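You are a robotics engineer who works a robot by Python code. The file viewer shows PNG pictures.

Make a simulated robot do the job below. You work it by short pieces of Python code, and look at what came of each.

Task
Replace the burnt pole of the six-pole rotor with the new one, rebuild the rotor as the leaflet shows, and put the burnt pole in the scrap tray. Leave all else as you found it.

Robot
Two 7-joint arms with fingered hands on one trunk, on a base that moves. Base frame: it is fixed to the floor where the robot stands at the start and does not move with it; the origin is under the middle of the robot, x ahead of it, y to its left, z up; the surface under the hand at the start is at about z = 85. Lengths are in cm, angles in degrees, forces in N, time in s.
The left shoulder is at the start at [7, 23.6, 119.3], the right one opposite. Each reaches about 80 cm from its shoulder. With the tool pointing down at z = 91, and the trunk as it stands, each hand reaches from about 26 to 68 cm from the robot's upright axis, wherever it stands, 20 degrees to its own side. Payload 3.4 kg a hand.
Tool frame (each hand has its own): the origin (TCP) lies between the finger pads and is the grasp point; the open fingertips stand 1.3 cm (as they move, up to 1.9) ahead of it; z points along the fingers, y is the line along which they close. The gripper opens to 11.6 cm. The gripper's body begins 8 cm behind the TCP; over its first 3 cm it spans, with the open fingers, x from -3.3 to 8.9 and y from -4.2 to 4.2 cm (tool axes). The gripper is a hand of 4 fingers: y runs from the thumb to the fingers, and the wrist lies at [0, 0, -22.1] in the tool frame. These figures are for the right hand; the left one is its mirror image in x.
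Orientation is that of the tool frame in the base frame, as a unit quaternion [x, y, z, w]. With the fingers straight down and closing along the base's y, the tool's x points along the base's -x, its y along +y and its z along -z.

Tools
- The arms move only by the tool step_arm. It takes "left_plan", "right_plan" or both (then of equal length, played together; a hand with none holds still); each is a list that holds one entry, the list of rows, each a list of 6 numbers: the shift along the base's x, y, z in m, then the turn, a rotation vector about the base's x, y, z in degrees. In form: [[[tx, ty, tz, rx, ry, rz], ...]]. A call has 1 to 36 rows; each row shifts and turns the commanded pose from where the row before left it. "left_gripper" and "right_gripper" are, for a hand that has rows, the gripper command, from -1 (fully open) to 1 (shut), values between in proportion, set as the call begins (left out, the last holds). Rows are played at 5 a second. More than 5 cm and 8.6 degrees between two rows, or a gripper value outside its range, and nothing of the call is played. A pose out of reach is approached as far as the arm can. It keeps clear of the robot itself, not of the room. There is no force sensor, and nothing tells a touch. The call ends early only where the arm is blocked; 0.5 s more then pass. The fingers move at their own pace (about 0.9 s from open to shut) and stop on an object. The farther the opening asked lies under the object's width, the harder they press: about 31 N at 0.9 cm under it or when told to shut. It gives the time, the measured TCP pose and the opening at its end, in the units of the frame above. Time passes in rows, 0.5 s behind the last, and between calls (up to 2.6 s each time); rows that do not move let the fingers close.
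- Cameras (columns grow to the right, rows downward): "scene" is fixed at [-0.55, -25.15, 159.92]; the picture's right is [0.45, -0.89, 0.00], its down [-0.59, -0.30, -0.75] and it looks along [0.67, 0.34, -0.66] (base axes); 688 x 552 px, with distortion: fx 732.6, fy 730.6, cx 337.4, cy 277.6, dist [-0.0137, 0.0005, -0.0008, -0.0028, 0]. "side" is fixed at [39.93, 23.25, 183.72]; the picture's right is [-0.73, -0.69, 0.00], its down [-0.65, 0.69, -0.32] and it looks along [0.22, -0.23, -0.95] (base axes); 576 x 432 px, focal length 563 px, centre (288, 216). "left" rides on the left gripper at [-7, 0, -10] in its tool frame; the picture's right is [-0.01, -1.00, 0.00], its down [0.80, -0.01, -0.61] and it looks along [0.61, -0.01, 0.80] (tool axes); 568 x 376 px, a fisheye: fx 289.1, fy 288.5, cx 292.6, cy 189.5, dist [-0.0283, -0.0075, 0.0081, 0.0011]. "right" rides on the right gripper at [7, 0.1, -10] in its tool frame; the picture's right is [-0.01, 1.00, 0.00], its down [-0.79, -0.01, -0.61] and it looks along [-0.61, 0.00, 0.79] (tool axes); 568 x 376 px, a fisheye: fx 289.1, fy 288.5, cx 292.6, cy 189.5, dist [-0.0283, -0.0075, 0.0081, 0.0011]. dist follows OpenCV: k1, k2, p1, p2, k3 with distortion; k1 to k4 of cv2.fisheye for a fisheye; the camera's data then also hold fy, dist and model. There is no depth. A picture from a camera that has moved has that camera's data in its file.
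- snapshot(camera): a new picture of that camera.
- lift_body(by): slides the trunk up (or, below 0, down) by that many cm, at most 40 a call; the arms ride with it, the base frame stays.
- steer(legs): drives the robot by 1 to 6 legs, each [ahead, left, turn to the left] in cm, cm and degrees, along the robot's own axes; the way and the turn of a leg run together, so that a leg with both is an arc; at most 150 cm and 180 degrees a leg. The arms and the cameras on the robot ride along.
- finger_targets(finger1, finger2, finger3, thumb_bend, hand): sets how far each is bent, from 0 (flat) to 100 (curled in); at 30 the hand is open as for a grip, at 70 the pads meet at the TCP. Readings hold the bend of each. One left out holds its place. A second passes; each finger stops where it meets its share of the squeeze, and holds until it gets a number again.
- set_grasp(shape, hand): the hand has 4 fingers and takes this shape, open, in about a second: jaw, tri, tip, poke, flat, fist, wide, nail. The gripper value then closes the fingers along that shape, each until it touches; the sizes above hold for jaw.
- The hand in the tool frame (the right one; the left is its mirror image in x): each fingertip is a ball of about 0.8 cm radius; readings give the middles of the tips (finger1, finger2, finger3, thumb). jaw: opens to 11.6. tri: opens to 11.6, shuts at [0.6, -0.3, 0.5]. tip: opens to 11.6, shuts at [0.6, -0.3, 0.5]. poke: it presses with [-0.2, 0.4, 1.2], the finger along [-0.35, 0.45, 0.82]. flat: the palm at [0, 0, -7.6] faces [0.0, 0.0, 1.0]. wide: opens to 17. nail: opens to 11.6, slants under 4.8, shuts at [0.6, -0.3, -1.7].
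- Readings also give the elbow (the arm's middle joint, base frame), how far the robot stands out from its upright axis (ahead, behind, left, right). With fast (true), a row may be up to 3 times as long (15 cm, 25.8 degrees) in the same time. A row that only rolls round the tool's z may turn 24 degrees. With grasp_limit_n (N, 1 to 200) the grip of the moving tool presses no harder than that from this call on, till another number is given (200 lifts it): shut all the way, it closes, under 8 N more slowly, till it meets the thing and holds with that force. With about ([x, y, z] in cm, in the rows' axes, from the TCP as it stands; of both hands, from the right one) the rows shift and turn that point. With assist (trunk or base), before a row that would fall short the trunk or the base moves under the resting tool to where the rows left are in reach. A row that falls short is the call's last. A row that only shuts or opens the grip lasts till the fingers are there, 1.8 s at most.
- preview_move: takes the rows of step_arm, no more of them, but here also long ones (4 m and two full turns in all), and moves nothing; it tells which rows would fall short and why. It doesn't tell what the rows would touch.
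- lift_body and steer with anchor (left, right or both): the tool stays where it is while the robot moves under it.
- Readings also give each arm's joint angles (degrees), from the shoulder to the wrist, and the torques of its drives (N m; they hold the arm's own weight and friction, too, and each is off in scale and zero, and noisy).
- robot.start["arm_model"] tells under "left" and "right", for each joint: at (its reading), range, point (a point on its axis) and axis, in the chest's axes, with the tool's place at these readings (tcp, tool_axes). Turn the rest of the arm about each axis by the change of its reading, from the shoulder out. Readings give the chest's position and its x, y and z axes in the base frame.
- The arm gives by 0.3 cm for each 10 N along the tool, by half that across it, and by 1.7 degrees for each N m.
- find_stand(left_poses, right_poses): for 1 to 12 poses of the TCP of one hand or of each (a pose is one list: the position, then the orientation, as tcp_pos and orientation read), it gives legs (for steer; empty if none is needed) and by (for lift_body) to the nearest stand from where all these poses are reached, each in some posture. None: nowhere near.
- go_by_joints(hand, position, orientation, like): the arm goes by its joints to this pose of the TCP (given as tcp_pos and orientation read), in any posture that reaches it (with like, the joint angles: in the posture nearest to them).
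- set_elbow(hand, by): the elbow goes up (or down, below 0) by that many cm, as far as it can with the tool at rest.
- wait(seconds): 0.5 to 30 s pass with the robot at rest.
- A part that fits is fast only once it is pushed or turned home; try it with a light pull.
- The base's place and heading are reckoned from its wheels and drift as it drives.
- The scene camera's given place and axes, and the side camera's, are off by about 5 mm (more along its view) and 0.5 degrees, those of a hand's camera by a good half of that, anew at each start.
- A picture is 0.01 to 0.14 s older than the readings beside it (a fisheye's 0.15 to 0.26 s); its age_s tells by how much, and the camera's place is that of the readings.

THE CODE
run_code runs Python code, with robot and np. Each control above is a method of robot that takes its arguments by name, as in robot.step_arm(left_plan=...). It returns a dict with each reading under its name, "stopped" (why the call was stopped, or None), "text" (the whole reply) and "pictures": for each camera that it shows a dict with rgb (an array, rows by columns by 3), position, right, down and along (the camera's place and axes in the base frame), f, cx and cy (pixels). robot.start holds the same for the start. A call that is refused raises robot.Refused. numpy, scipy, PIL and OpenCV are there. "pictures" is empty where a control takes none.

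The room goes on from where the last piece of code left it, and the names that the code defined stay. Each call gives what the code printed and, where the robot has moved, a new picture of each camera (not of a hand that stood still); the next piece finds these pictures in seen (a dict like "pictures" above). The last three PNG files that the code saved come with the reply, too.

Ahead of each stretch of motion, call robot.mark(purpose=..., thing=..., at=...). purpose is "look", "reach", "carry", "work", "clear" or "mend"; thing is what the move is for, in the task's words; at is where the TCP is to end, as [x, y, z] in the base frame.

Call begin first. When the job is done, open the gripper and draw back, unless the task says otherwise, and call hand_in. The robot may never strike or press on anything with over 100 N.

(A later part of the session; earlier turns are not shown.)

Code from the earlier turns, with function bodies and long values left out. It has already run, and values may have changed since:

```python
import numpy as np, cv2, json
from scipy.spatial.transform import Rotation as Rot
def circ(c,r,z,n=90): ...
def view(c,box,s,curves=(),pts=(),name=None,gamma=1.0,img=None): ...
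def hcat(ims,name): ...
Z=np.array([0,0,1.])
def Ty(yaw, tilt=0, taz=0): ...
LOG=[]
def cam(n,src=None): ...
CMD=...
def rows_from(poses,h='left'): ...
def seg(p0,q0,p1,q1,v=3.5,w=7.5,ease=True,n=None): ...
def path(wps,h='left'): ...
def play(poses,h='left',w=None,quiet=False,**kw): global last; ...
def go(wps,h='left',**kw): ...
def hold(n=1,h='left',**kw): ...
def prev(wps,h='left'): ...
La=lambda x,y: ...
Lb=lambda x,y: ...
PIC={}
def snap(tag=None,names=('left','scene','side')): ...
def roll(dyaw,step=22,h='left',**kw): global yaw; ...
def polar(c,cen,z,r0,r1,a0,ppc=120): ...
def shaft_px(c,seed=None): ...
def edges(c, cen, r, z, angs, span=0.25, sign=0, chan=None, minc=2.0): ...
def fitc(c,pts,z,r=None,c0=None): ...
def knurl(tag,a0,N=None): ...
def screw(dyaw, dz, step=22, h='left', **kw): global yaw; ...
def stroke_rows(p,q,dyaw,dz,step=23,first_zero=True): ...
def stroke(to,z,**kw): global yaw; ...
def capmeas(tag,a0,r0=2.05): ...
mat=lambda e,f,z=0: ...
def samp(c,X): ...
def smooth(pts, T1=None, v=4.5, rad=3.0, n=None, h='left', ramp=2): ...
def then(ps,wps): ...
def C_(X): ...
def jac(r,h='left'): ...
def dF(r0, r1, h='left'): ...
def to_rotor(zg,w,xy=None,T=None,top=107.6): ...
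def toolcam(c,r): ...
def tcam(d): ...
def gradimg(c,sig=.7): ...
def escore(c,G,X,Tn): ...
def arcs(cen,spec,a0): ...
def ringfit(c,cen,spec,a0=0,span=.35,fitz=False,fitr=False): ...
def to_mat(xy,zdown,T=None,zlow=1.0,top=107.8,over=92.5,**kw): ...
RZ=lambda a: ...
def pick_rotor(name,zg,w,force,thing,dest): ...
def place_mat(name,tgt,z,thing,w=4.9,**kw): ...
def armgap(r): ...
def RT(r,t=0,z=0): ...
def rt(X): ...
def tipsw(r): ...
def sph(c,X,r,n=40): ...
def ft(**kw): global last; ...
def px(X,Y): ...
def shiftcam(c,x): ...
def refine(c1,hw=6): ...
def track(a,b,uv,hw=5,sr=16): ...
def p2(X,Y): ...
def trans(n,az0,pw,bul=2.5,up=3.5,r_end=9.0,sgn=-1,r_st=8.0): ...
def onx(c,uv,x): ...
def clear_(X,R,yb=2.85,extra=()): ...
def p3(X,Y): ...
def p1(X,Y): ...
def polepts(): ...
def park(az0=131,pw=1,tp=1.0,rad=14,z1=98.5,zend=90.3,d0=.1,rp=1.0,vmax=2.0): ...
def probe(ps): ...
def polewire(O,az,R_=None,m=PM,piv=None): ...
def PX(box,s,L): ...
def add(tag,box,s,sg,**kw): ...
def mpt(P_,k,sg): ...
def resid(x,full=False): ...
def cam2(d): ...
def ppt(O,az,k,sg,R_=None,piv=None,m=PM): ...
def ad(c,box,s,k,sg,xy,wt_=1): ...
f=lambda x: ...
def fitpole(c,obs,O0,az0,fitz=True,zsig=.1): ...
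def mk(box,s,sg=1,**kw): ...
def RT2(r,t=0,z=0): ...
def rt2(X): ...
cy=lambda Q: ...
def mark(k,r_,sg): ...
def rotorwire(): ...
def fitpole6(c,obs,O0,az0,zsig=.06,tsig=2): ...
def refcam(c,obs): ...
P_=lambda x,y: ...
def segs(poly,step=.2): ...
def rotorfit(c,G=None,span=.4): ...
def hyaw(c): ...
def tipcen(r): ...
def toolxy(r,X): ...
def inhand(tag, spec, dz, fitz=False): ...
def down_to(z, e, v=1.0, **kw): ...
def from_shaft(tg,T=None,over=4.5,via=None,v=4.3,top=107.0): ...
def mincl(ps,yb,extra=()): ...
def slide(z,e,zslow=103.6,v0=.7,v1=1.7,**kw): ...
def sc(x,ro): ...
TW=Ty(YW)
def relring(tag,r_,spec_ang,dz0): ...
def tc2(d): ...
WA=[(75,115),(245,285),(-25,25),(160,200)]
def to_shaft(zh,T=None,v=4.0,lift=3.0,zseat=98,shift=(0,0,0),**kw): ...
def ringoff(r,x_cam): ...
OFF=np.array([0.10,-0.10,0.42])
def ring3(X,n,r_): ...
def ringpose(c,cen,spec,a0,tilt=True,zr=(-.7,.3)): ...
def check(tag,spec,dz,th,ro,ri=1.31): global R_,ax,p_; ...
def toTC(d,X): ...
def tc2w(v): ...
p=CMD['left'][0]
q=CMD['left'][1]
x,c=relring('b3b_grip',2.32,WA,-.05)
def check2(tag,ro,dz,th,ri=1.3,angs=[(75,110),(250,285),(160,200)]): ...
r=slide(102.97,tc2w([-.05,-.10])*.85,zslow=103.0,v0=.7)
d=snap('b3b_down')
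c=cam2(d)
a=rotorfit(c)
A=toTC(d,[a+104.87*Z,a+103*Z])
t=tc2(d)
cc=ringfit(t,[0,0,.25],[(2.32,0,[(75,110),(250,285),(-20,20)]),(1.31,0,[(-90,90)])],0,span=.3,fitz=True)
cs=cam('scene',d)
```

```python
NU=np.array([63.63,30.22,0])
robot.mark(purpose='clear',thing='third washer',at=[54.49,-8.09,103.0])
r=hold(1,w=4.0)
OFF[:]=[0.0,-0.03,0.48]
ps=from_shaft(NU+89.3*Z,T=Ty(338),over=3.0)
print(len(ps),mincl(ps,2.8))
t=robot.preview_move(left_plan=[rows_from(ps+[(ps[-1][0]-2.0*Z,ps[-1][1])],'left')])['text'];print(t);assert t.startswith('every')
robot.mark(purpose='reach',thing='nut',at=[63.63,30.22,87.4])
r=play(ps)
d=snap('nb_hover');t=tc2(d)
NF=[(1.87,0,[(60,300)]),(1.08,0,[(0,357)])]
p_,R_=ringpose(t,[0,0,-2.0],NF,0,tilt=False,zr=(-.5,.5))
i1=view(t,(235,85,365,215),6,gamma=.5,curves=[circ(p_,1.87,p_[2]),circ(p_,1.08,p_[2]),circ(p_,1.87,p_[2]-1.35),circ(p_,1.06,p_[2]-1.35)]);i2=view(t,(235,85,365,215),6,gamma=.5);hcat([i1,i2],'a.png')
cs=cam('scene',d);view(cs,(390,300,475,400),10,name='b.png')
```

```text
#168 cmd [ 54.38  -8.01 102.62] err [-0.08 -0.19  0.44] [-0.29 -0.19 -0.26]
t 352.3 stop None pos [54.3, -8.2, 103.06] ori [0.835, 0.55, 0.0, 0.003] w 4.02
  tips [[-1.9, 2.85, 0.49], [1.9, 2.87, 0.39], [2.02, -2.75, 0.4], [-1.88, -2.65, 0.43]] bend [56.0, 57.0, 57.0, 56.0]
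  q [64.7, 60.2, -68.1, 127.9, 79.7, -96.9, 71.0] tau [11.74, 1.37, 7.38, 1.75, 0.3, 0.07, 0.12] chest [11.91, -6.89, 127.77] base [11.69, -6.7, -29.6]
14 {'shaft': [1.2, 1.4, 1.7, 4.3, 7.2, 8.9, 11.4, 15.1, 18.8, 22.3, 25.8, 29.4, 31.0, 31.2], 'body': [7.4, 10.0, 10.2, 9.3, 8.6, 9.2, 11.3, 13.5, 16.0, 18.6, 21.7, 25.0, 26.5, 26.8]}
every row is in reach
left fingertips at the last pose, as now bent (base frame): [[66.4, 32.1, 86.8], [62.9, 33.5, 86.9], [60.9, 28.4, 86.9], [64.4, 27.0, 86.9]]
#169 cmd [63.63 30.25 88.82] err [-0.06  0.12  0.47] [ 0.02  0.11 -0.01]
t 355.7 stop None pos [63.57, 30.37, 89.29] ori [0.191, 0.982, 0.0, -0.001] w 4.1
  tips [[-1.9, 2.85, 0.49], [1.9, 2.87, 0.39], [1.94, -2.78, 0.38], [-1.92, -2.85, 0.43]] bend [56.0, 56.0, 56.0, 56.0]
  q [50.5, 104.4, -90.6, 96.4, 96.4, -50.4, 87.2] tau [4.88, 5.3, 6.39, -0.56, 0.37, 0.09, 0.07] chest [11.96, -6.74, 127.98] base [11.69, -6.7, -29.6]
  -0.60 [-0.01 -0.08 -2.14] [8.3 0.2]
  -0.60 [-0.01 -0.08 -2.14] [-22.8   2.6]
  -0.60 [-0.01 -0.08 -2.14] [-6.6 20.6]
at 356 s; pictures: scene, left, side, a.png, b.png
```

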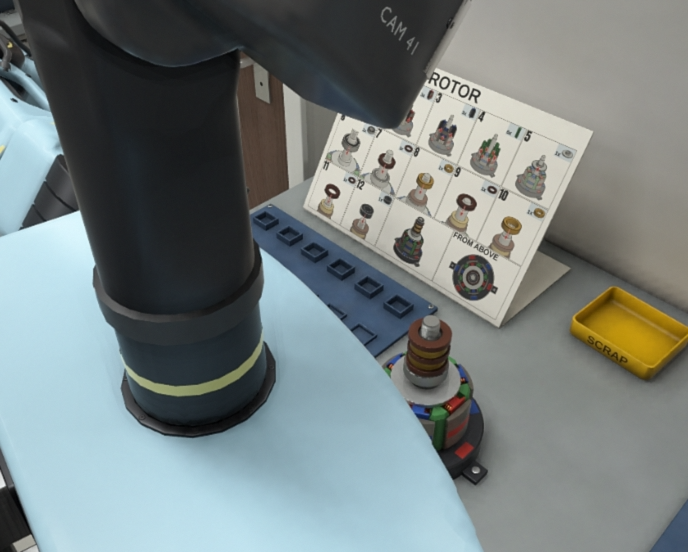

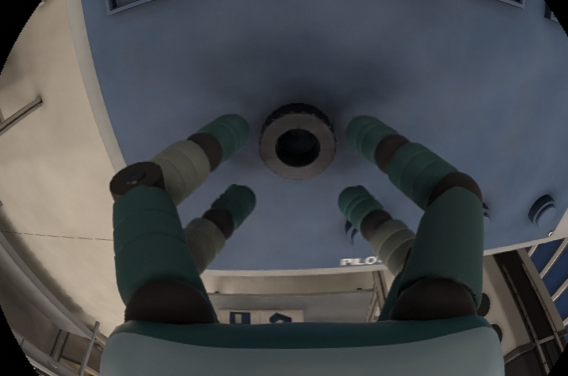

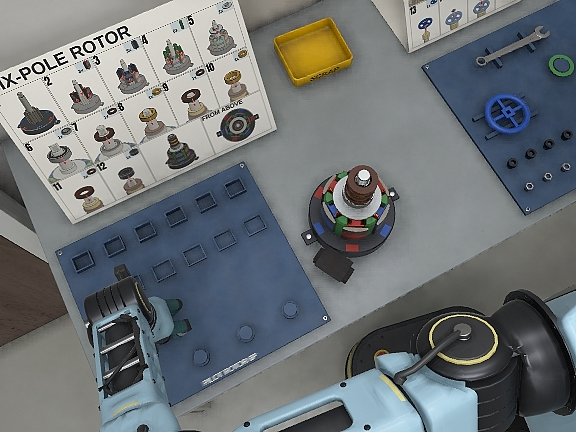

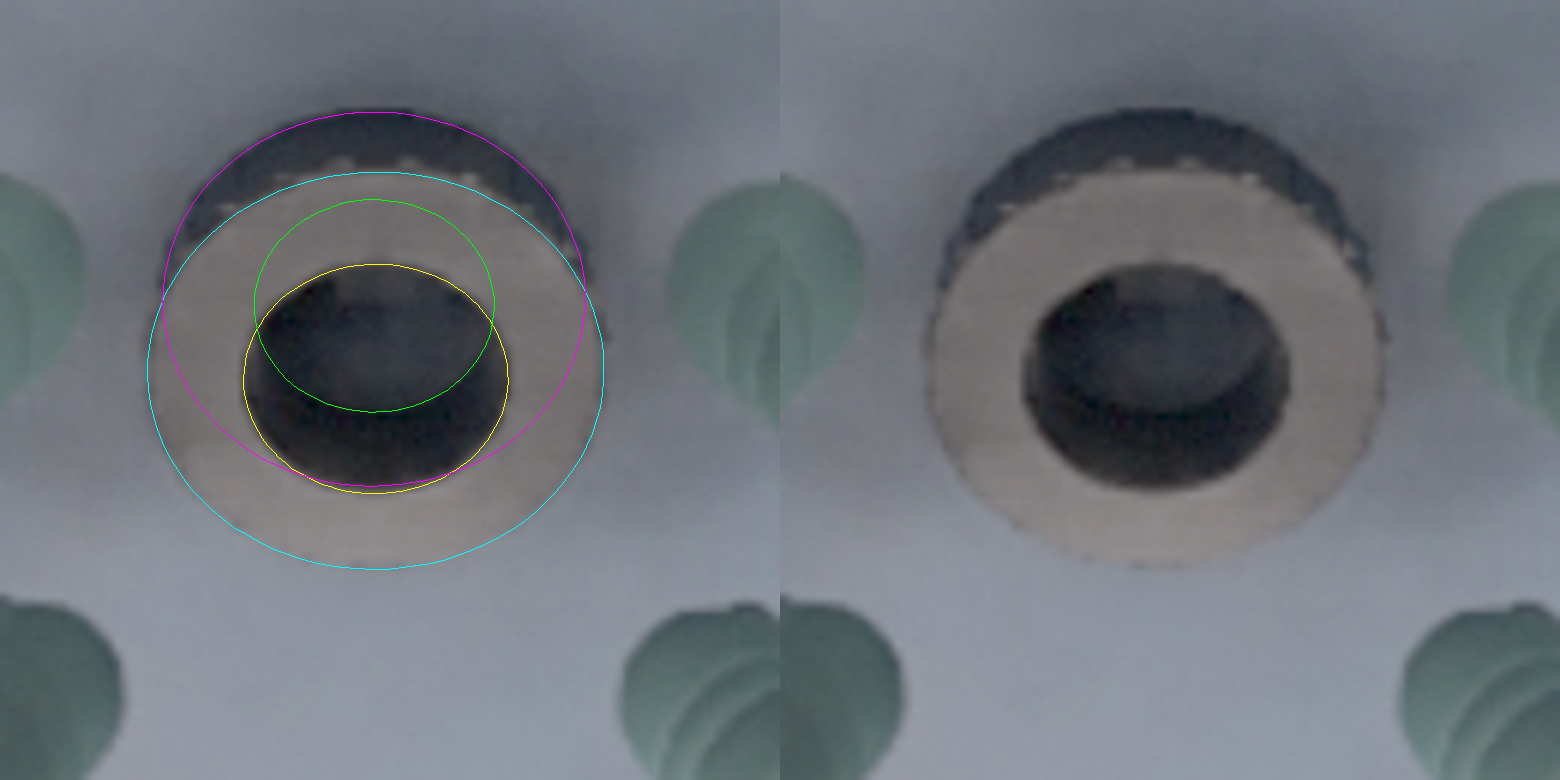

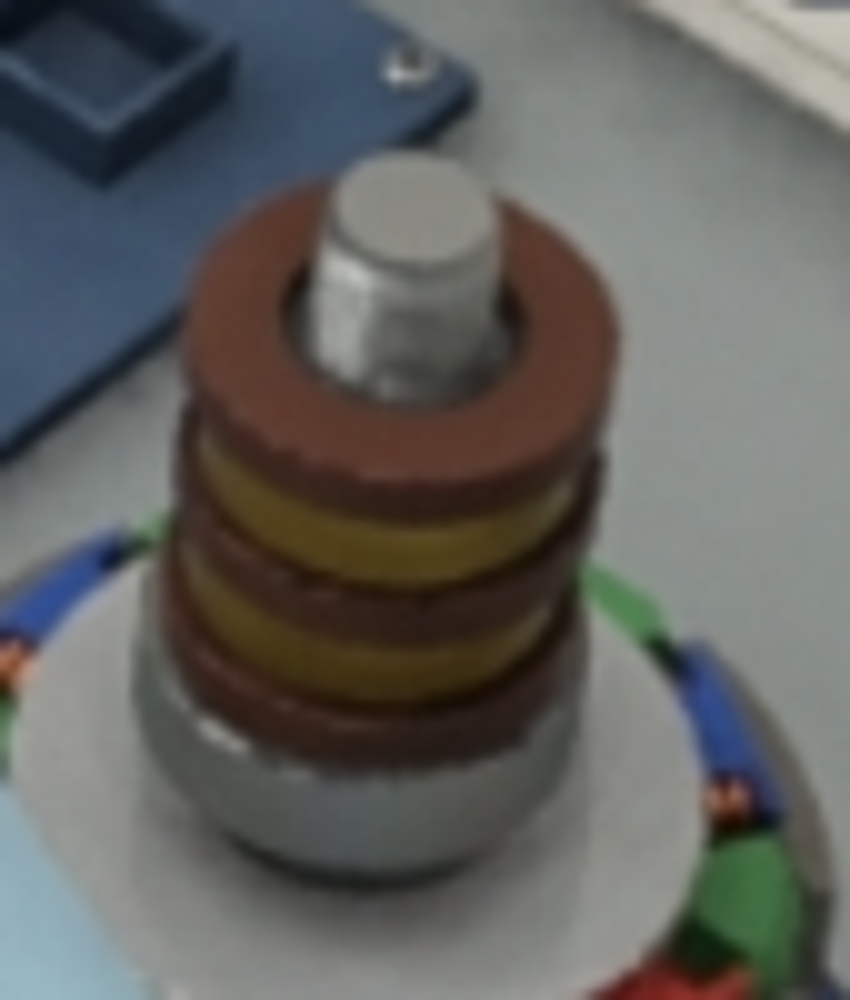

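```python
ims=[]
srcs=[('start',robot.start['pictures']),('nut_rel',PIC['nut_rel']),('now',PIC['nb_hover'])]
for n,s in srcs:
    if 'scene' in s: ims.append(view(cam('scene',s),(385,305,485,470),5.2))
hcat(ims,'a.png')
for i,L in enumerate(LOG[:52]):
    r_=L[3];q=Rot.from_quat(r_['left_orientation']).as_matrix();yw=np.degrees(np.arctan2(-q[1,0],-q[0,0]))%360
    print(i,r_['time'],'cmd',np.round(L[1],2),'m',r_['left_tcp_pos'],'yaw %.0f'%yw,'w',r_['left_gripper_width'],'J7',r_['left_joint angles'][6],'t7',r_['left_joint torques'][6],L[4] if len(L)>4 else '')
print(robot.start['arm_model']['left'])
```

```text
0 9.8 cmd [ 54.29  -8.13 109.  ] m [54.25, -8.01, 109.14] yaw 132 w 5.46 J7 137.4 t7 0.16 {}
1 11.2 cmd [ 54.51  -8.29 104.35] m [54.45, -8.1, 104.4] yaw 132 w 5.46 J7 136.9 t7 0.16 {}
2 13.2 cmd [ 54.51  -8.29 104.35] m [54.46, -8.05, 104.4] yaw 132 w 1.74 J7 136.9 t7 0.09 {}
3 14.3 cmd [ 54.51  -8.29 105.15] m [54.45, -7.97, 104.55] yaw 132 w 1.58 J7 137.3 t7 0.16 {}
4 15.0 cmd [ 54.51  -8.29 104.35] m [54.48, -8.05, 104.58] yaw 132 w 1.66 J7 137.1 t7 0.03 {}
5 16.6 cmd [ 54.51  -8.21 104.35] m [54.49, -8.06, 104.54] yaw 159 w 1.67 J7 164.8 t7 0.23 {}
6 17.9 cmd [ 54.51  -8.21 104.27] m [54.33, -8.01, 104.27] yaw 160 w 4.41 J7 165.0 t7 0.1 {}
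7 21.7 cmd [ 54.51  -8.21 104.27] m [54.34, -7.98, 104.23] yaw 210 w 4.31 J7 -145.0 t7 0.06 {}
8 23.1 cmd [ 54.51  -8.21 104.27] m [54.34, -7.98, 104.27] yaw 210 w 1.77 J7 -144.9 t7 0.06 {}
9 27.2 cmd [ 54.51  -8.21 104.27] m [54.43, -8.07, 104.2] yaw 160 w 1.79 J7 164.8 t7 0.16 {}
10 28.1 cmd [ 54.51  -8.21 104.77] m [54.48, -8.03, 104.44] yaw 159 w 1.75 J7 164.7 t7 0.15 {}
11 29.5 cmd [ 54.51  -8.21 105.37] m [54.53, -8.05, 104.48] yaw 132 w 1.79 J7 138.0 t7 -0.07 {}
12 30.2 cmd [ 54.51  -8.21 104.27] m [54.51, -8.03, 104.46] yaw 132 w 1.8 J7 137.2 t7 -0.01 {}
13 31.8 cmd [ 54.51  -8.21 105.87] m [54.54, -8.14, 104.74] yaw 131 w 1.56 J7 137.1 t7 0.22 {}
14 32.6 cmd [ 54.51  -8.21 104.62] m [54.43, -7.96, 104.71] yaw 131 w 1.56 J7 136.5 t7 0.25 {}
15 34.0 cmd [ 54.51  -8.21 104.62] m [54.48, -8.06, 104.67] yaw 132 w 4.34 J7 136.9 t7 0.05 {}
16 34.8 cmd [ 54.58  -8.3  104.15] m [54.57, -8.04, 104.12] yaw 124 w 4.29 J7 128.6 t7 0.01 {}
17 38.1 cmd [ 54.58  -8.3  104.15] m [54.39, -8.05, 104.01] yaw 209 w 4.31 J7 -145.3 t7 0.05 {}
18 39.5 cmd [ 54.58  -8.3  104.15] m [54.41, -8.19, 104.32] yaw 210 w 1.86 J7 -145.2 t7 0.06 {}
19 40.9 cmd [ 54.58  -8.3  104.15] m [54.44, -8.16, 104.31] yaw 217 w 1.92 J7 -137.5 t7 0.19 {}
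20 41.5 cmd [ 54.58  -8.3  104.15] m [54.42, -8.14, 104.31] yaw 221 w 1.92 J7 -133.3 t7 0.1 {}
21 42.1 cmd [ 54.58  -8.3  104.15] m [54.4, -8.15, 104.3] yaw 226 w 1.92 J7 -129.3 t7 0.09 {}
22 42.7 cmd [ 54.58  -8.3  104.15] m [54.42, -8.15, 104.31] yaw 230 w 1.92 J7 -125.2 t7 0.13 {}
23 43.4 cmd [ 54.58  -8.3  104.15] m [54.41, -8.15, 104.31] yaw 233 w 1.92 J7 -121.3 t7 0.2 {}
24 44.2 cmd [ 54.58  -8.3  104.75] m [54.5, -8.07, 104.39] yaw 241 w 1.92 J7 -113.4 t7 0.16 {}
25 45.8 cmd [ 54.58  -8.3  104.75] m [54.46, -8.03, 104.42] yaw 334 w 1.89 J7 -21.4 t7 0.15 {}
26 47.5 cmd [ 54.58  -8.3  104.75] m [54.45, -8.09, 104.43] yaw 66 w 1.9 J7 70.8 t7 0.19 {}
27 49.3 cmd [ 54.58  -8.3  104.75] m [54.48, -8.07, 104.49] yaw 158 w 1.9 J7 162.8 t7 0.26 {}
28 49.7 cmd [ 54.58  -8.3  104.45] m [54.48, -8.08, 104.48] yaw 158 w 1.91 J7 162.7 t7 0.07 {}
29 50.9 cmd [ 54.58  -8.3  104.45] m [54.37, -8.15, 104.41] yaw 158 w 5.1 J7 162.8 t7 0.05 {}
30 52.3 cmd [ 54.6   -8.32 102.2 ] m [54.39, -8.2, 102.16] yaw 132 w 5.1 J7 136.8 t7 0.09 {}
31 54.0 cmd [ 54.6   -8.32 102.2 ] m [54.42, -8.29, 102.2] yaw 132 w 2.63 J7 136.8 t7 0.07 {}
32 55.7 cmd [ 54.6   -8.32 103.9 ] m [54.66, -8.49, 102.43] yaw 132 w 2.22 J7 137.0 t7 0.12 {}
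33 57.1 cmd [ 54.75  -8.52 104.45] m [54.49, -8.45, 102.26] yaw 132 w 2.22 J7 136.9 t7 0.04 {}
34 59.5 cmd [ 54.49  -8.45 102.26] m [54.43, -8.23, 102.66] yaw 132 w 5.09 J7 136.6 t7 -0.02 {}
35 60.7 cmd [ 54.52  -8.2  104.8 ] m [54.31, -8.11, 105.12] yaw 110 w 5.11 J7 115.0 t7 0.1 {}
36 63.8 cmd [ 54.52  -8.2  104.8 ] m [54.34, -8.07, 105.15] yaw 210 w 3.92 J7 -145.1 t7 0.05 {}
37 64.4 cmd [ 54.65  -8.22 104.42] m [54.54, -8.01, 104.82] yaw 210 w 3.92 J7 -145.1 t7 0.14 {}
38 66.2 cmd [ 54.65  -8.22 104.42] m [54.56, -7.96, 104.65] yaw 210 w 1.7 J7 -145.0 t7 0.13 {}
39 68.1 cmd [ 54.65  -8.22 104.42] m [54.6, -7.97, 104.66] yaw 310 w 1.69 J7 -45.1 t7 0.16 {}
40 70.8 cmd [ 54.65  -8.22 104.62] m [54.44, -7.95, 104.87] yaw 160 w 1.72 J7 164.9 t7 0.11 {}
41 75.4 cmd [ 54.65  -8.22 104.46] m [54.46, -8.14, 104.87] yaw 193 w 3.55 J7 -162.1 t7 0.06 {}
42 80.4 cmd [ 54.65  -8.22 104.74] m [54.51, -8.11, 104.96] yaw 160 w 1.66 J7 165.0 t7 0.06 {}
43 85.2 cmd [ 54.65  -8.22 104.52] m [54.47, -8.03, 104.7] yaw 193 w 3.58 J7 -162.1 t7 0.09 {}
44 89.9 cmd [ 54.65  -8.22 104.8 ] m [54.34, -8.06, 105.04] yaw 160 w 1.69 J7 164.8 t7 0.17 {}
45 94.5 cmd [ 54.65  -8.22 104.59] m [54.45, -8.17, 104.98] yaw 193 w 3.85 J7 -162.2 t7 0.1 {}
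46 99.1 cmd [ 54.65  -8.22 104.92] m [54.57, -8.11, 105.26] yaw 160 w 2.0 J7 164.9 t7 0.17 {}
47 100.1 cmd [ 54.65  -8.22 105.22] m [54.56, -8.1, 105.29] yaw 160 w 1.98 J7 164.9 t7 0.08 {}
48 104.8 cmd [ 54.65  -8.22 104.52] m [54.65, -8.14, 104.93] yaw 193 w 3.62 J7 -162.3 t7 0.17 {}
49 109.5 cmd [ 54.65  -8.22 104.94] m [54.52, -7.98, 105.42] yaw 160 w 1.6 J7 164.7 t7 0.14 {}
50 114.0 cmd [63.75 30.06 87.95] m [63.77, 30.22, 88.41] yaw 132 w 1.6 J7 61.3 t7 0.07 {}
51 115.3 cmd [63.75 30.06 87.  ] m [63.7, 30.25, 87.41] yaw 132 w 1.6 J7 61.1 t7 0.13 {}
{'at': [91.19, 26.05, -68.93, 74.87, -94.88, 111.04, -41.91], 'range': [[-66.0, 170.0], [-23.0, 147.0], [-147.0, 147.0], [2.0, 144.0], [-164.0, 164.0], [-115.0, 115.0], [-172.0, 172.0]], 'point': [[6.67, 16.96, 0.02], [6.67, 23.65, 0.02], [14.04, 27.26, 0.19], [32.39, 33.26, 1.65], [40.61, 28.36, 4.95], [53.44, 14.02, 12.42], [53.47, 14.02, 6.92]], 'axis': [[0.0, -1.0, 0.0004], [-0.0235, 0.0004, 0.9997], [-0.8982, -0.4391, -0.021], [0.1798, -0.3233, -0.929], [-0.6217, 0.6946, -0.362], [0.7443, 0.6679, 0.0031], [-0.0045, 0.0003, 1.0]], 'slides': [False, False, False, False, False, False, False], 'tcp': [53.54, 14.02, -9.72], 'tool_axes': [[-1.0, 0.0001, -0.0045], [0.0001, 1.0, -0.0003], [0.0045, -0.0003, -1.0]]}
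at 356 s; pictures: a.png
```

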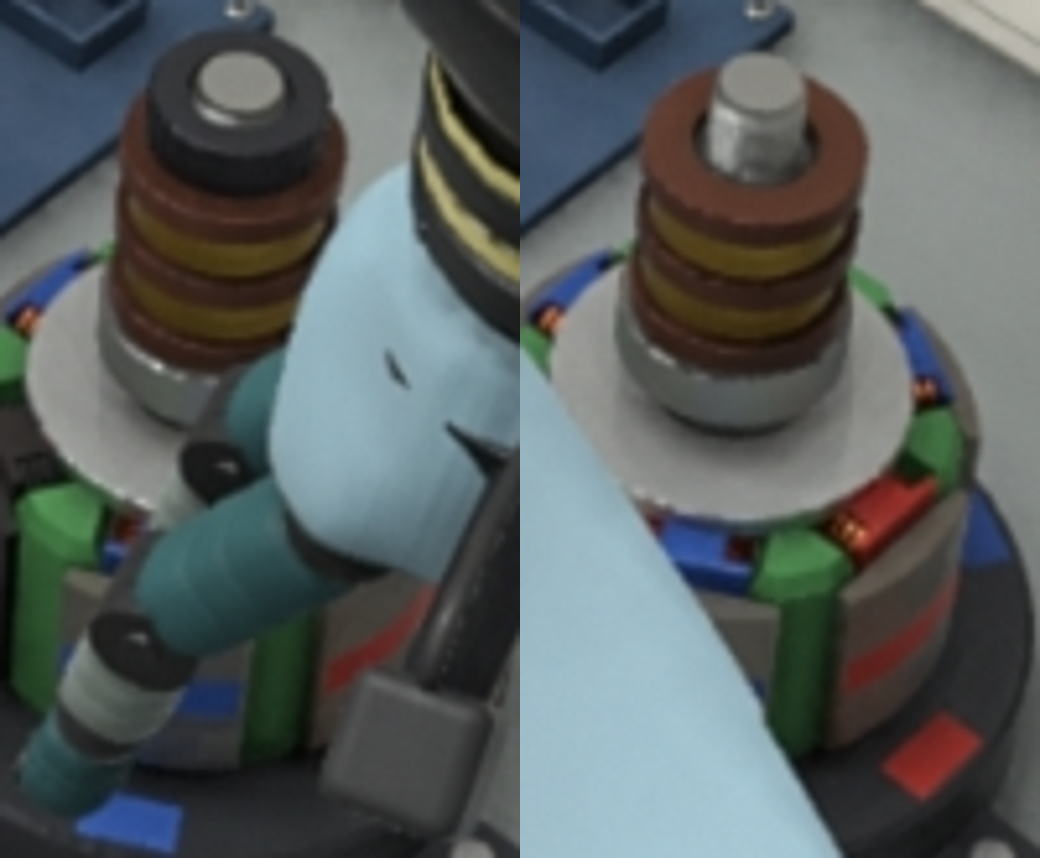

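```python
r0=last;p=CMD['left'][0];q=CMD['left'][1]
r=play([(p-1.87*t*Z,q) for t in (.3,.75,1.)],w=3.4);print('dF',dF(r0,r))
d=snap('nb_pre');t=tc2(d);x,_=ringpose(t,[0,0,-.25],NF,0,tilt=False,zr=(-.4,.4))
if -.38<x[2]<-.05 and np.hypot(x[0],x[1])<.35:
    r=hold(1,w=0,grasp_limit_n=14)
    print(tipcen(r).round(2))
    d=snap('nb_grip');t=tc2(d);x,_=ringpose(t,[0,0,-.25],[(1.87,0,[(75,110),(160,200),(250,285)]),(1.08,0,[(0,357)])],0,tilt=False,zr=(-.4,.4))
i1=view(t,(235,95,365,225),6,gamma=.5,curves=[circ(x,1.87,x[2]),circ(x,1.08,x[2]),circ(x,1.87,x[2]-1.35),circ(x,1.06,x[2]-1.35)]);i2=view(t,(235,95,365,225),6,gamma=.5);hcat([i1,i2],'a.png')
print('reference grips');
for tag in ['cap_z3','nut_over','nut_down']:
    print(tag);_=ringpose(tc2(PIC[tag]),[0,0,-.25],[(1.87,0,[(75,110),(160,200),(250,285)]),(1.08,0,[(0,357)])],0,tilt=False,zr=(-.4,.4))
```

```text
#170 cmd [63.63 30.25 86.95] err [-0.07  0.04  0.41] [ 0.02  0.11 -0.01]
t 356.9 stop None pos [63.56, 30.29, 87.36] ori [0.191, 0.982, 0.0, -0.001] w 3.25
  tips [[-1.86, 2.47, 0.5], [1.91, 2.5, 0.46], [1.91, -2.32, 0.49], [-1.92, -2.44, 0.56]] bend [58.0, 58.0, 59.0, 59.0]
  q [49.4, 101.9, -92.2, 94.4, 96.4, -47.6, 87.4] tau [4.02, 5.93, 6.08, 0.09, 0.37, 0.1, 0.1] chest [11.97, -6.73, 127.98] base [11.69, -6.7, -29.6]
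dF [-0.4  0.4 -0.2]
  -0.66 [-0.12  0.01 -0.31] [ 3.3 15.7]
  -0.66 [-0.12  0.01 -0.31] [0.7 2.8]
  -0.66 [-0.12  0.01 -0.31] [ 1.  -0.9]
#171 cmd [63.63 30.25 86.95] err [-0.02  0.01  0.48] [ 0.02  0.11 -0.01]
t 358.9 stop None pos [63.61, 30.26, 87.43] ori [0.191, 0.982, 0.0, -0.001] w 1.56
  tips [[-1.96, 1.65, 0.51], [1.89, 1.48, 0.41], [1.86, -1.52, 0.38], [-1.92, -1.5, 0.4]] bend [65.0, 65.0, 65.0, 65.0]
  q [49.4, 101.9, -92.2, 94.5, 96.3, -47.6, 87.6] tau [5.23, 5.98, 6.44, -0.58, 0.42, 0.07, 0.12] chest [11.99, -6.72, 127.98] base [11.69, -6.7, -29.6]
[-0.03  0.03  2.44]
  -0.71 [-0.16 -0.07 -0.24] [ 5.9 -2.4]
  -0.71 [-0.16 -0.07 -0.24] [-4.2 18.5]
  -0.71 [-0.16 -0.07 -0.24] [0.9 3. ]
reference grips
cap_z3
  -0.47 [ 0.07 -0.03  0.34] [  31.3 -174.5]
  -0.47 [ 0.07 -0.03  0.34] [-25.4   1.5]
  -0.47 [ 0.07 -0.03  0.34] [ 6.9 -7.8]
nut_over
  -0.46 [-0.01 -0.04  0.33] [-32.9  10.2]
  -0.46 [-0.01 -0.04  0.33] [-16.5  -3. ]
  -0.46 [-0.01 -0.04  0.33] [-59.6  37.7]
nut_down
  -0.49 [-0.1  -0.05  0.18] [-6.1  1.2]
  -0.49 [-0.1  -0.05  0.18] [  0.1 -18.2]
  -0.49 [-0.19 -0.06  0.03] [-2.2  1.2]
at 359 s; pictures: scene, left, side, a.png
```

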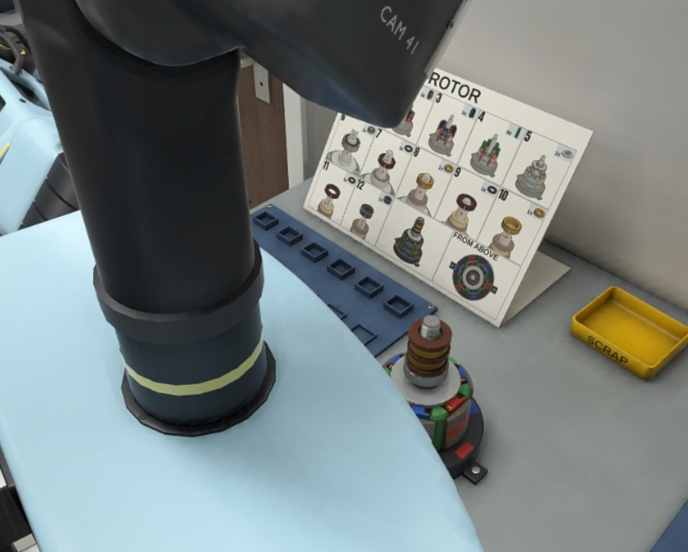

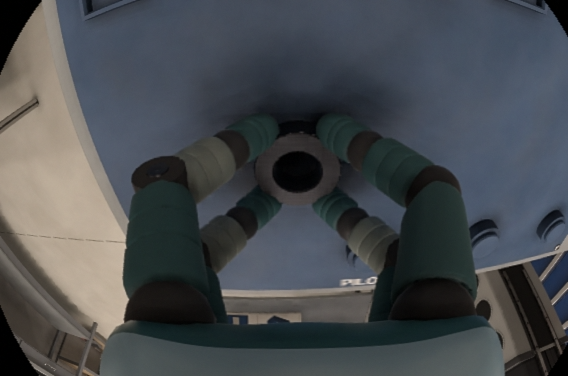

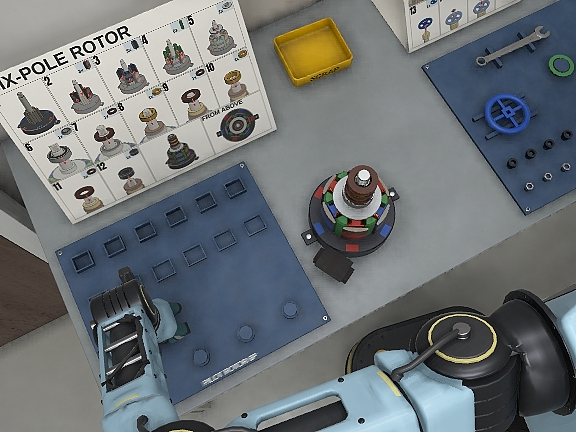

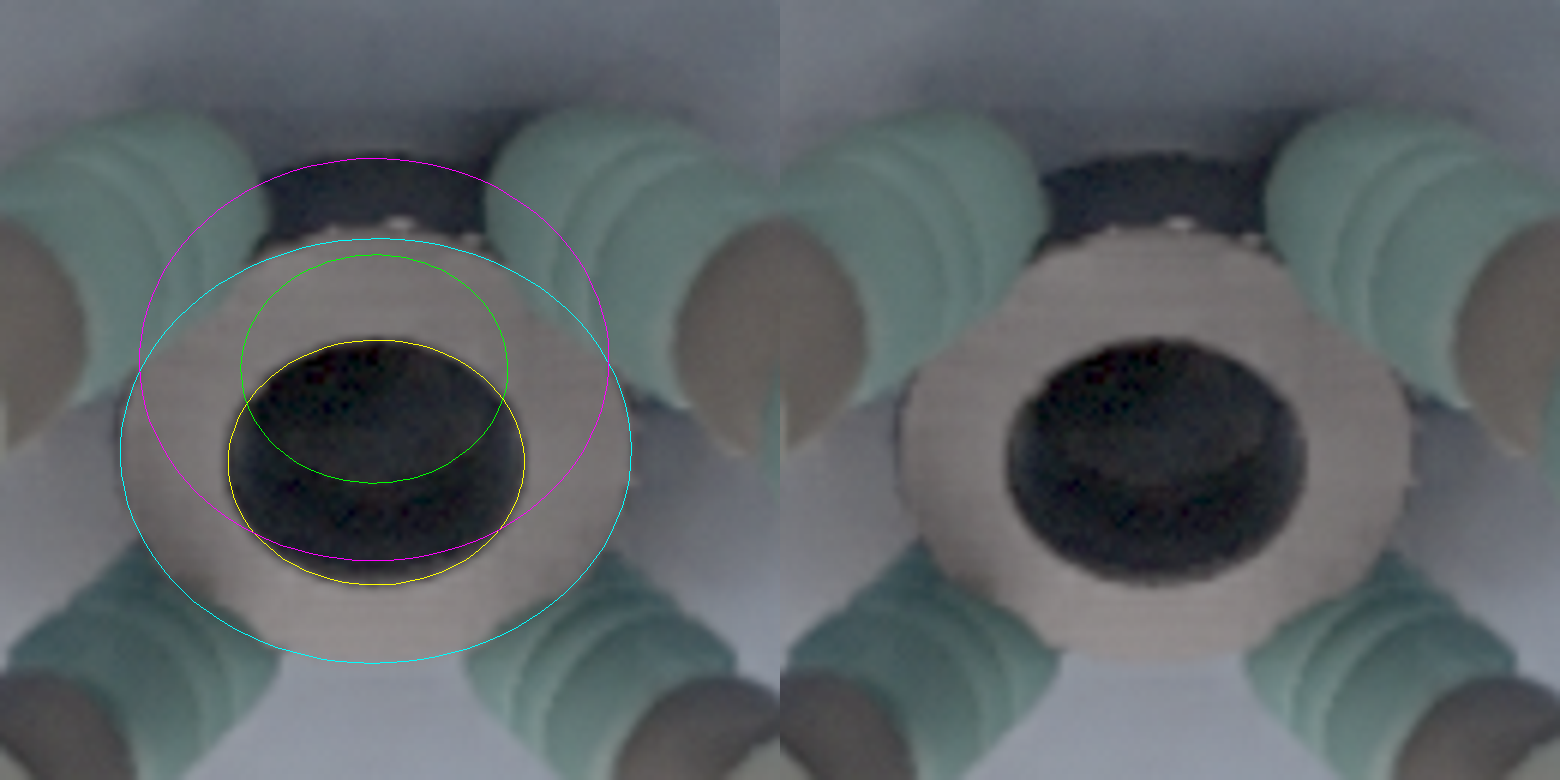

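```python
robot.mark(purpose='carry',thing='nut',at=[54.49,-8.09,105.2])
OFF[:]=[-0.02,-0.10,0.42]
r=to_shaft(106.7,zseat=104.6,shift=(0,0,0),lift=4.0,v=4.3)
d=snap('nb_over')
check2('nb_over',1.85,-.05,1.35,ri=1.06)
```

```text
#172 cmd [ 54.51  -7.99 106.28] err [ 0.05 -0.13  0.5 ] [ 0.09 -0.13 -0.15]
t 363.2 stop None pos [54.56, -8.12, 106.78] ori [0.192, 0.981, 0.001, 0.001] w 1.55
  tips [[-1.89, 1.46, 0.43], [1.86, 1.4, 0.38], [1.88, -1.4, 0.4], [-1.92, -1.5, 0.4]] bend [65.0, 66.0, 66.0, 65.0]
  q [69.3, 59.3, -64.8, 127.4, 85.7, -102.0, 162.9] tau [11.28, 1.44, 7.56, 1.67, 0.28, 0.11, 0.12] chest [11.99, -7.0, 127.55] base [11.69, -6.7, -29.6]
axis in TC [[-0.1, 0.1, -1.92], [-0.1, 0.09, -3.79]] tips [-0.03 -0.01  2.38]
   z -0.25 [-0.13 -0.08 -0.25] score 0.563
   z -0.15 [-0.07 -0.08 -0.15] score 0.59
   z -0.05 [-0.01 -0.07 -0.05] score 0.601
   z 0.05 [ 0.07 -0.07  0.05] score 0.599
   z 0.15 [ 0.14 -0.07  0.15] score 0.586
  -0.64 [-0.02 -0.07 -0.09] [-0.9  2.8]
  -0.64 [-0.02 -0.07 -0.09] [-0.9  2.8]
  -0.64 [-0.02 -0.07 -0.09] [-0.9  2.8]
at 363 s; pictures: scene, left, side, a.png
```

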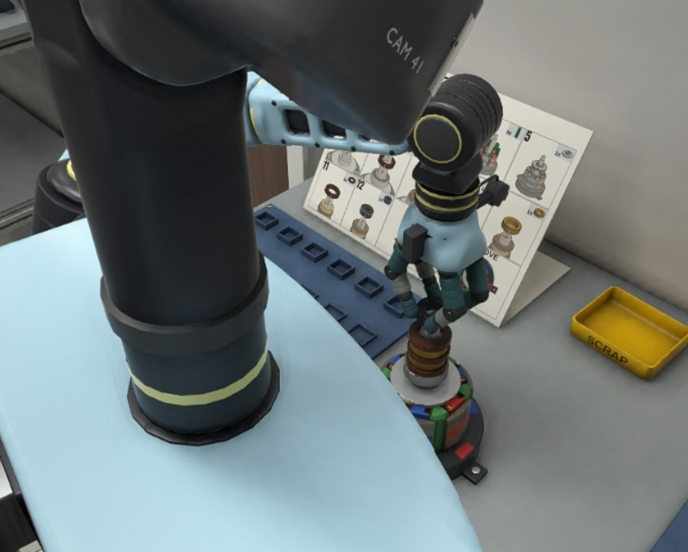

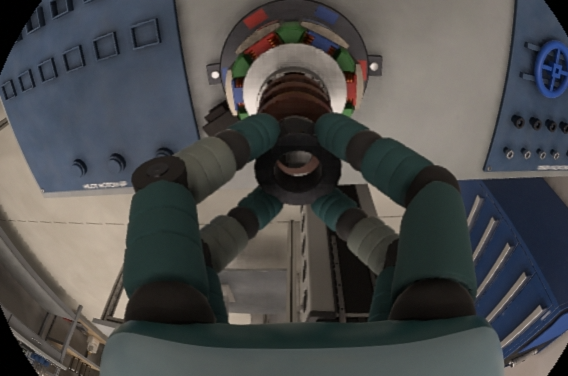

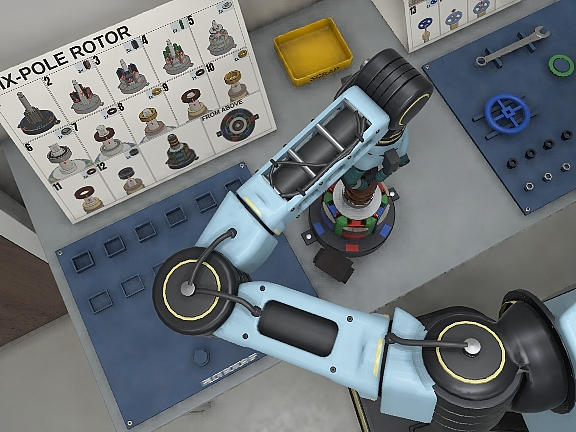

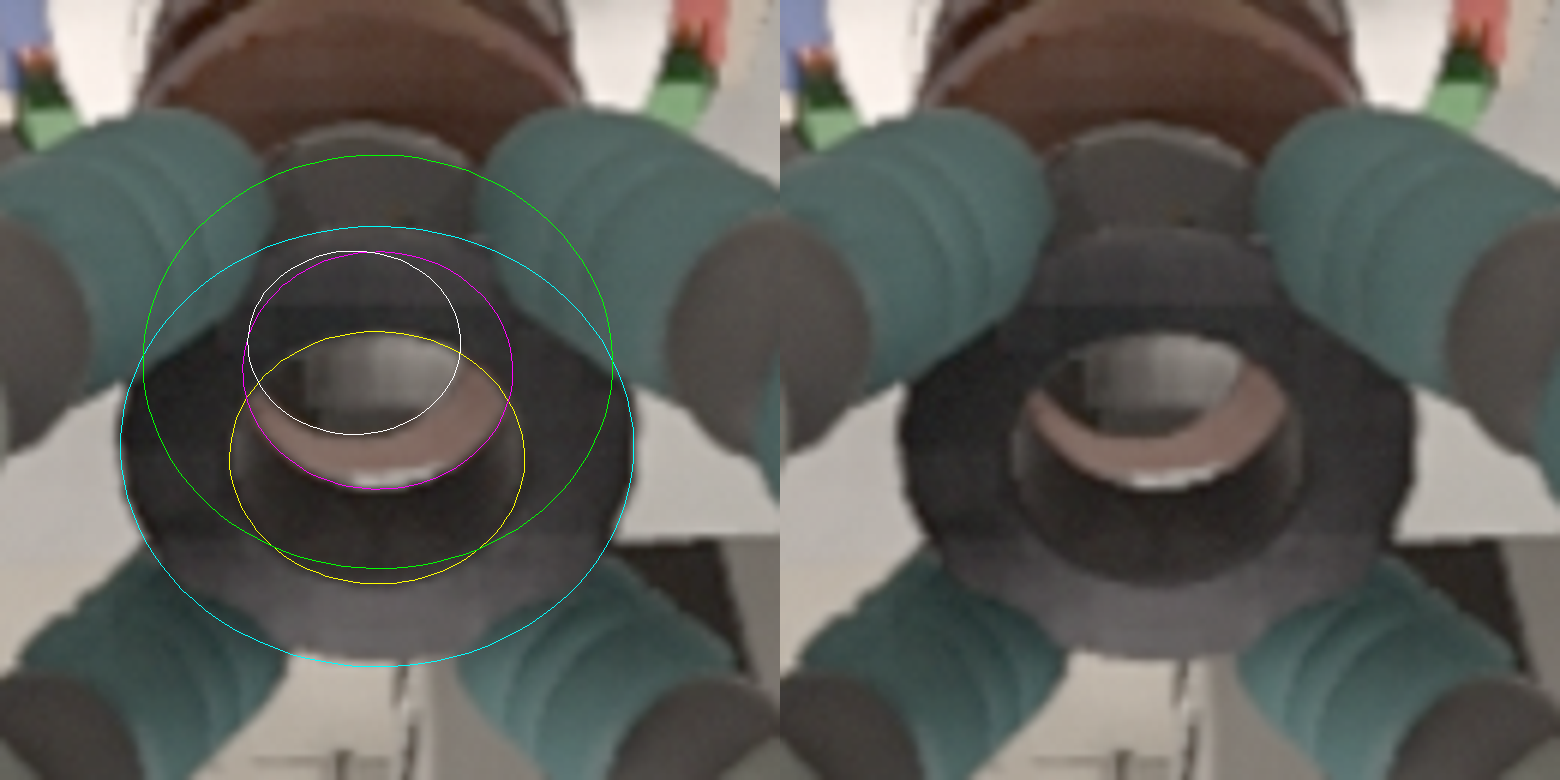

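```python
e=tc2w([-.06,.17])*.9
r0=last;p=CMD['left'][0]+e;q=CMD['left'][1]
r=play([(p-z*Z,q) for z in (.08,.35,.7,1.05,1.4,1.65)]);print('dF',dF(r0,r))
d=snap('nb_on')
check2('nb_on',1.85,-.05,1.35,ri=1.06)
cs=cam('scene',d);view(cs,(390,290,475,390),10,name='b.png')
```

```text
#173 cmd [ 54.52  -7.83 104.63] err [-0.15 -0.25  0.53] [ 0.09 -0.13 -0.26]
t 364.9 stop None pos [54.37, -8.08, 105.16] ori [0.193, 0.981, 0.001, 0.001] w 1.55
  tips [[-1.94, 1.54, 0.56], [1.86, 1.4, 0.38], [1.99, -1.52, 0.49], [-1.92, -1.5, 0.4]] bend [65.0, 66.0, 66.0, 65.0]
  q [67.3, 60.0, -65.9, 127.7, 83.4, -100.1, 162.3] tau [11.0, 1.98, 5.13, 0.26, -0.32, -0.33, 0.1] chest [11.89, -6.94, 127.47] base [11.68, -6.7, -29.6]
dF [ 2.8  1.5 -6.2]
axis in TC [[0.09, -0.09, -0.34], [0.08, -0.1, -2.21]] tips [-0.02 -0.02  2.42]
   z -0.25 [-0.2  -0.1  -0.25] score 0.537
   z -0.15 [-0.12 -0.11 -0.15] score 0.553
   z -0.05 [-0.05 -0.11 -0.05] score 0.561
   z 0.05 [ 0.03 -0.11  0.05] score 0.558
   z 0.15 [ 0.1  -0.12  0.15] score 0.547
  -0.50 [-0.03 -0.1  -0.04] [-2.2  1.4]
  -0.50 [-0.03 -0.11 -0.04] [-0.9  1.5]
  -0.50 [-0.03 -0.11 -0.04] [-1.   1.5]
at 365 s; pictures: scene, left, side, a.png, b.png
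```

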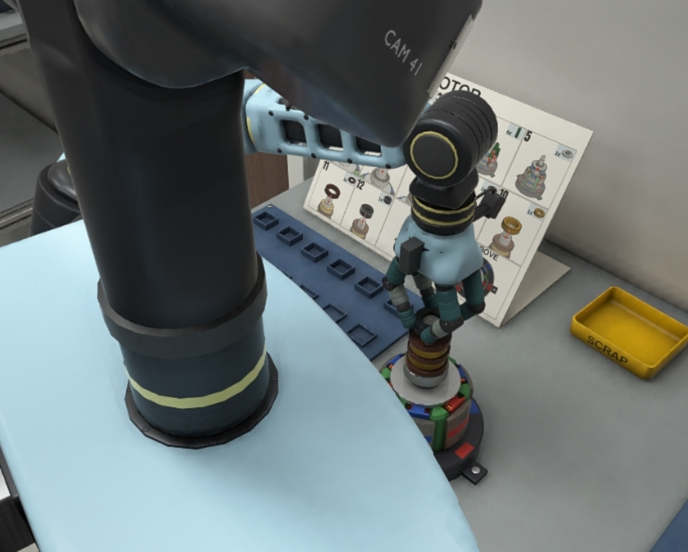

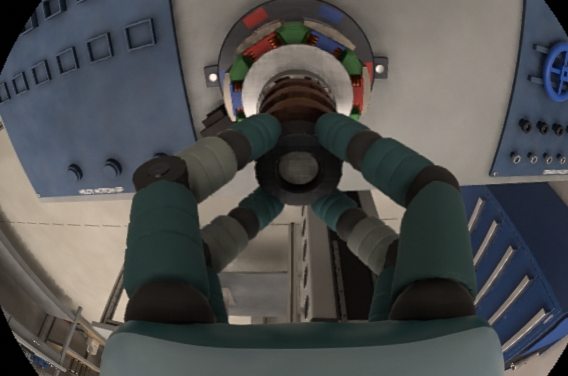

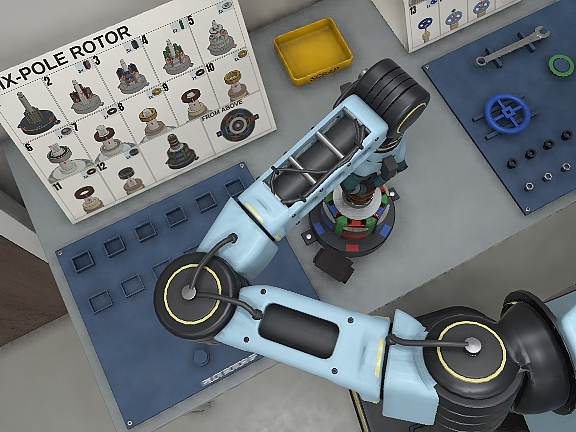

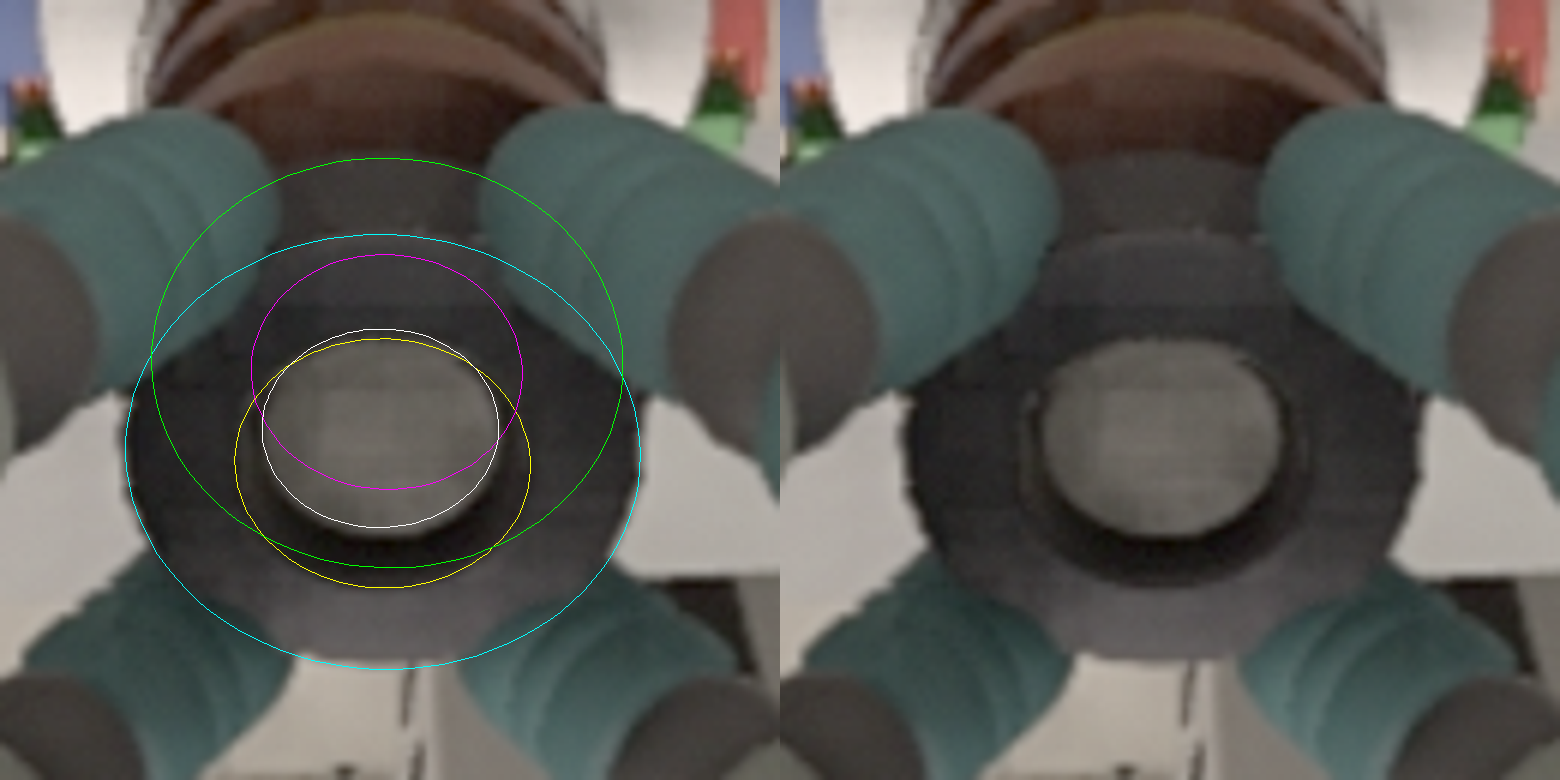

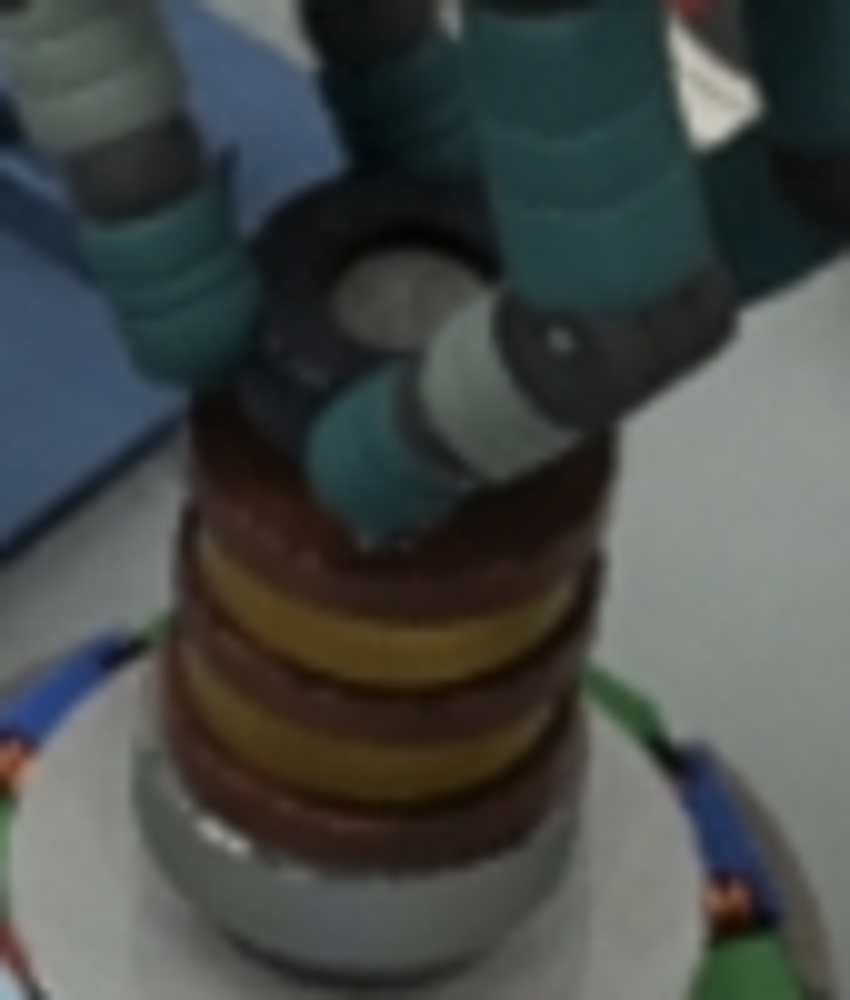

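```python
yaw=338
try: capmeas('nb_on',yaw)
except Exception as ex: print('capmeas',ex)
for tg,yw in [('cap_z3',160),('cap_f',160),('cap_z2',160),('cap_z0',160),('cap_y0',160),('cap_x0',160),('cap_grip',132)]:
    try: capmeas(tg,yw)
    except Exception as ex: print(tg,ex)
robot.mark(purpose='work',thing='nut',at=[54.49,-8.09,104.6])
p,q=CMD['left'];p1=p+[-.09,-.08,0]
ps=[(p1,Rot.from_euler('z',-3,degrees=True)*q)];ps+=stroke_rows(p1,ps[0][1],-325,-.12,step=21,first_zero=False)
t=robot.preview_move(left_plan=[rows_from(ps,'left')])['text'];print(t);assert t.startswith('every')
rfree=r0
r=play(ps);yaw=10
print('dF',dF(rfree,r),tipcen(r).round(2))
d=snap('nb_s1');capmeas('nb_s1',yaw)
check2('nb_s1',1.85,-.05,1.35,ri=1.06)
```

```text
nb_on [ 54.49  -8.18 104.59] [300.2 166.9] 15.8 far rim 1.777 rise -0.19
cap_z3 [ 53.88  -8.1  104.59] [292.8 154.5] 27.5 far rim 2.180 rise 0.27
cap_f [ 54.47  -8.11 104.59] [298.8 166.9] 17.2 far rim 2.332 rise 0.45
cap_z2 [ 54.48  -8.11 104.59] [298.9 167.6] 17.3 far rim 2.329 rise 0.44
cap_z0 [ 54.48  -8.14 104.59] [297.1 171.7] 17.8 far rim 2.202 rise 0.30
cap_y0 [ 54.38  -8.08 104.59] [295.2 169.8] 17.4 far rim 1.932 rise -0.01
cap_x0 [ 54.54  -8.1  104.59] [298.2 179.2] 18.5 far rim 1.922 rise -0.02
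cap_grip [ 54.49  -8.13 104.59] [297.3 178.7] 18.2 far rim 1.971 rise 0.03
every row is in reach
left fingertips at the last pose, as now bent (base frame): [[56.0, -6.2, 104.5], [52.3, -6.9, 104.6], [52.8, -9.8, 104.5], [56.5, -9.2, 104.5]]
#174 cmd [ 54.43  -7.91 104.51] err [-0.04 -0.16  0.56] [ 0.36 -0.2  -0.24]
t 369.2 stop None pos [54.39, -8.07, 105.07] ori [-0.085, 0.996, 0.003, 0.002] w 1.47
  tips [[-1.94, 1.54, 0.56], [1.86, 1.4, 0.38], [1.82, -1.33, 0.39], [-1.92, -1.5, 0.4]] bend [65.0, 66.0, 66.0, 65.0]
  q [74.2, 60.8, -73.4, 127.7, 85.4, -97.2, -165.1] tau [10.66, 1.32, 6.21, 1.11, 0.15, -0.17, 0.02] chest [11.82, -6.92, 127.27] base [11.69, -6.7, -29.6]
dF [ 0.6  1.  -3.4] [-0.06  0.03  2.39]
nb_s1 [ 54.37  -8.1  104.59] [297.7 169. ] 17.5 far rim 2.322 rise 0.44
axis in TC [[0.08, -0.09, -0.3], [0.06, -0.1, -2.17]] tips [-0.06  0.03  2.39]
   z -0.25 [-0.23 -0.09 -0.25] score 0.539
   z -0.15 [-0.16 -0.09 -0.15] score 0.54
   z -0.05 [-0.04 -0.05 -0.05] score 0.535
   z 0.05 [ 0.04 -0.06  0.05] score 0.538
   z 0.15 [ 0.12 -0.06  0.15] score 0.535
  -0.50 [ 0.03 -0.1   0.13] [ 2.6 -4.6]
  -0.50 [ 0.03 -0.1   0.13] [ 2.7 -4.5]
  -0.50 [ 0.01 -0.09  0.1 ] [ 2.1 -4.6]
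at 369 s; pictures: scene, left, side, a.png
```

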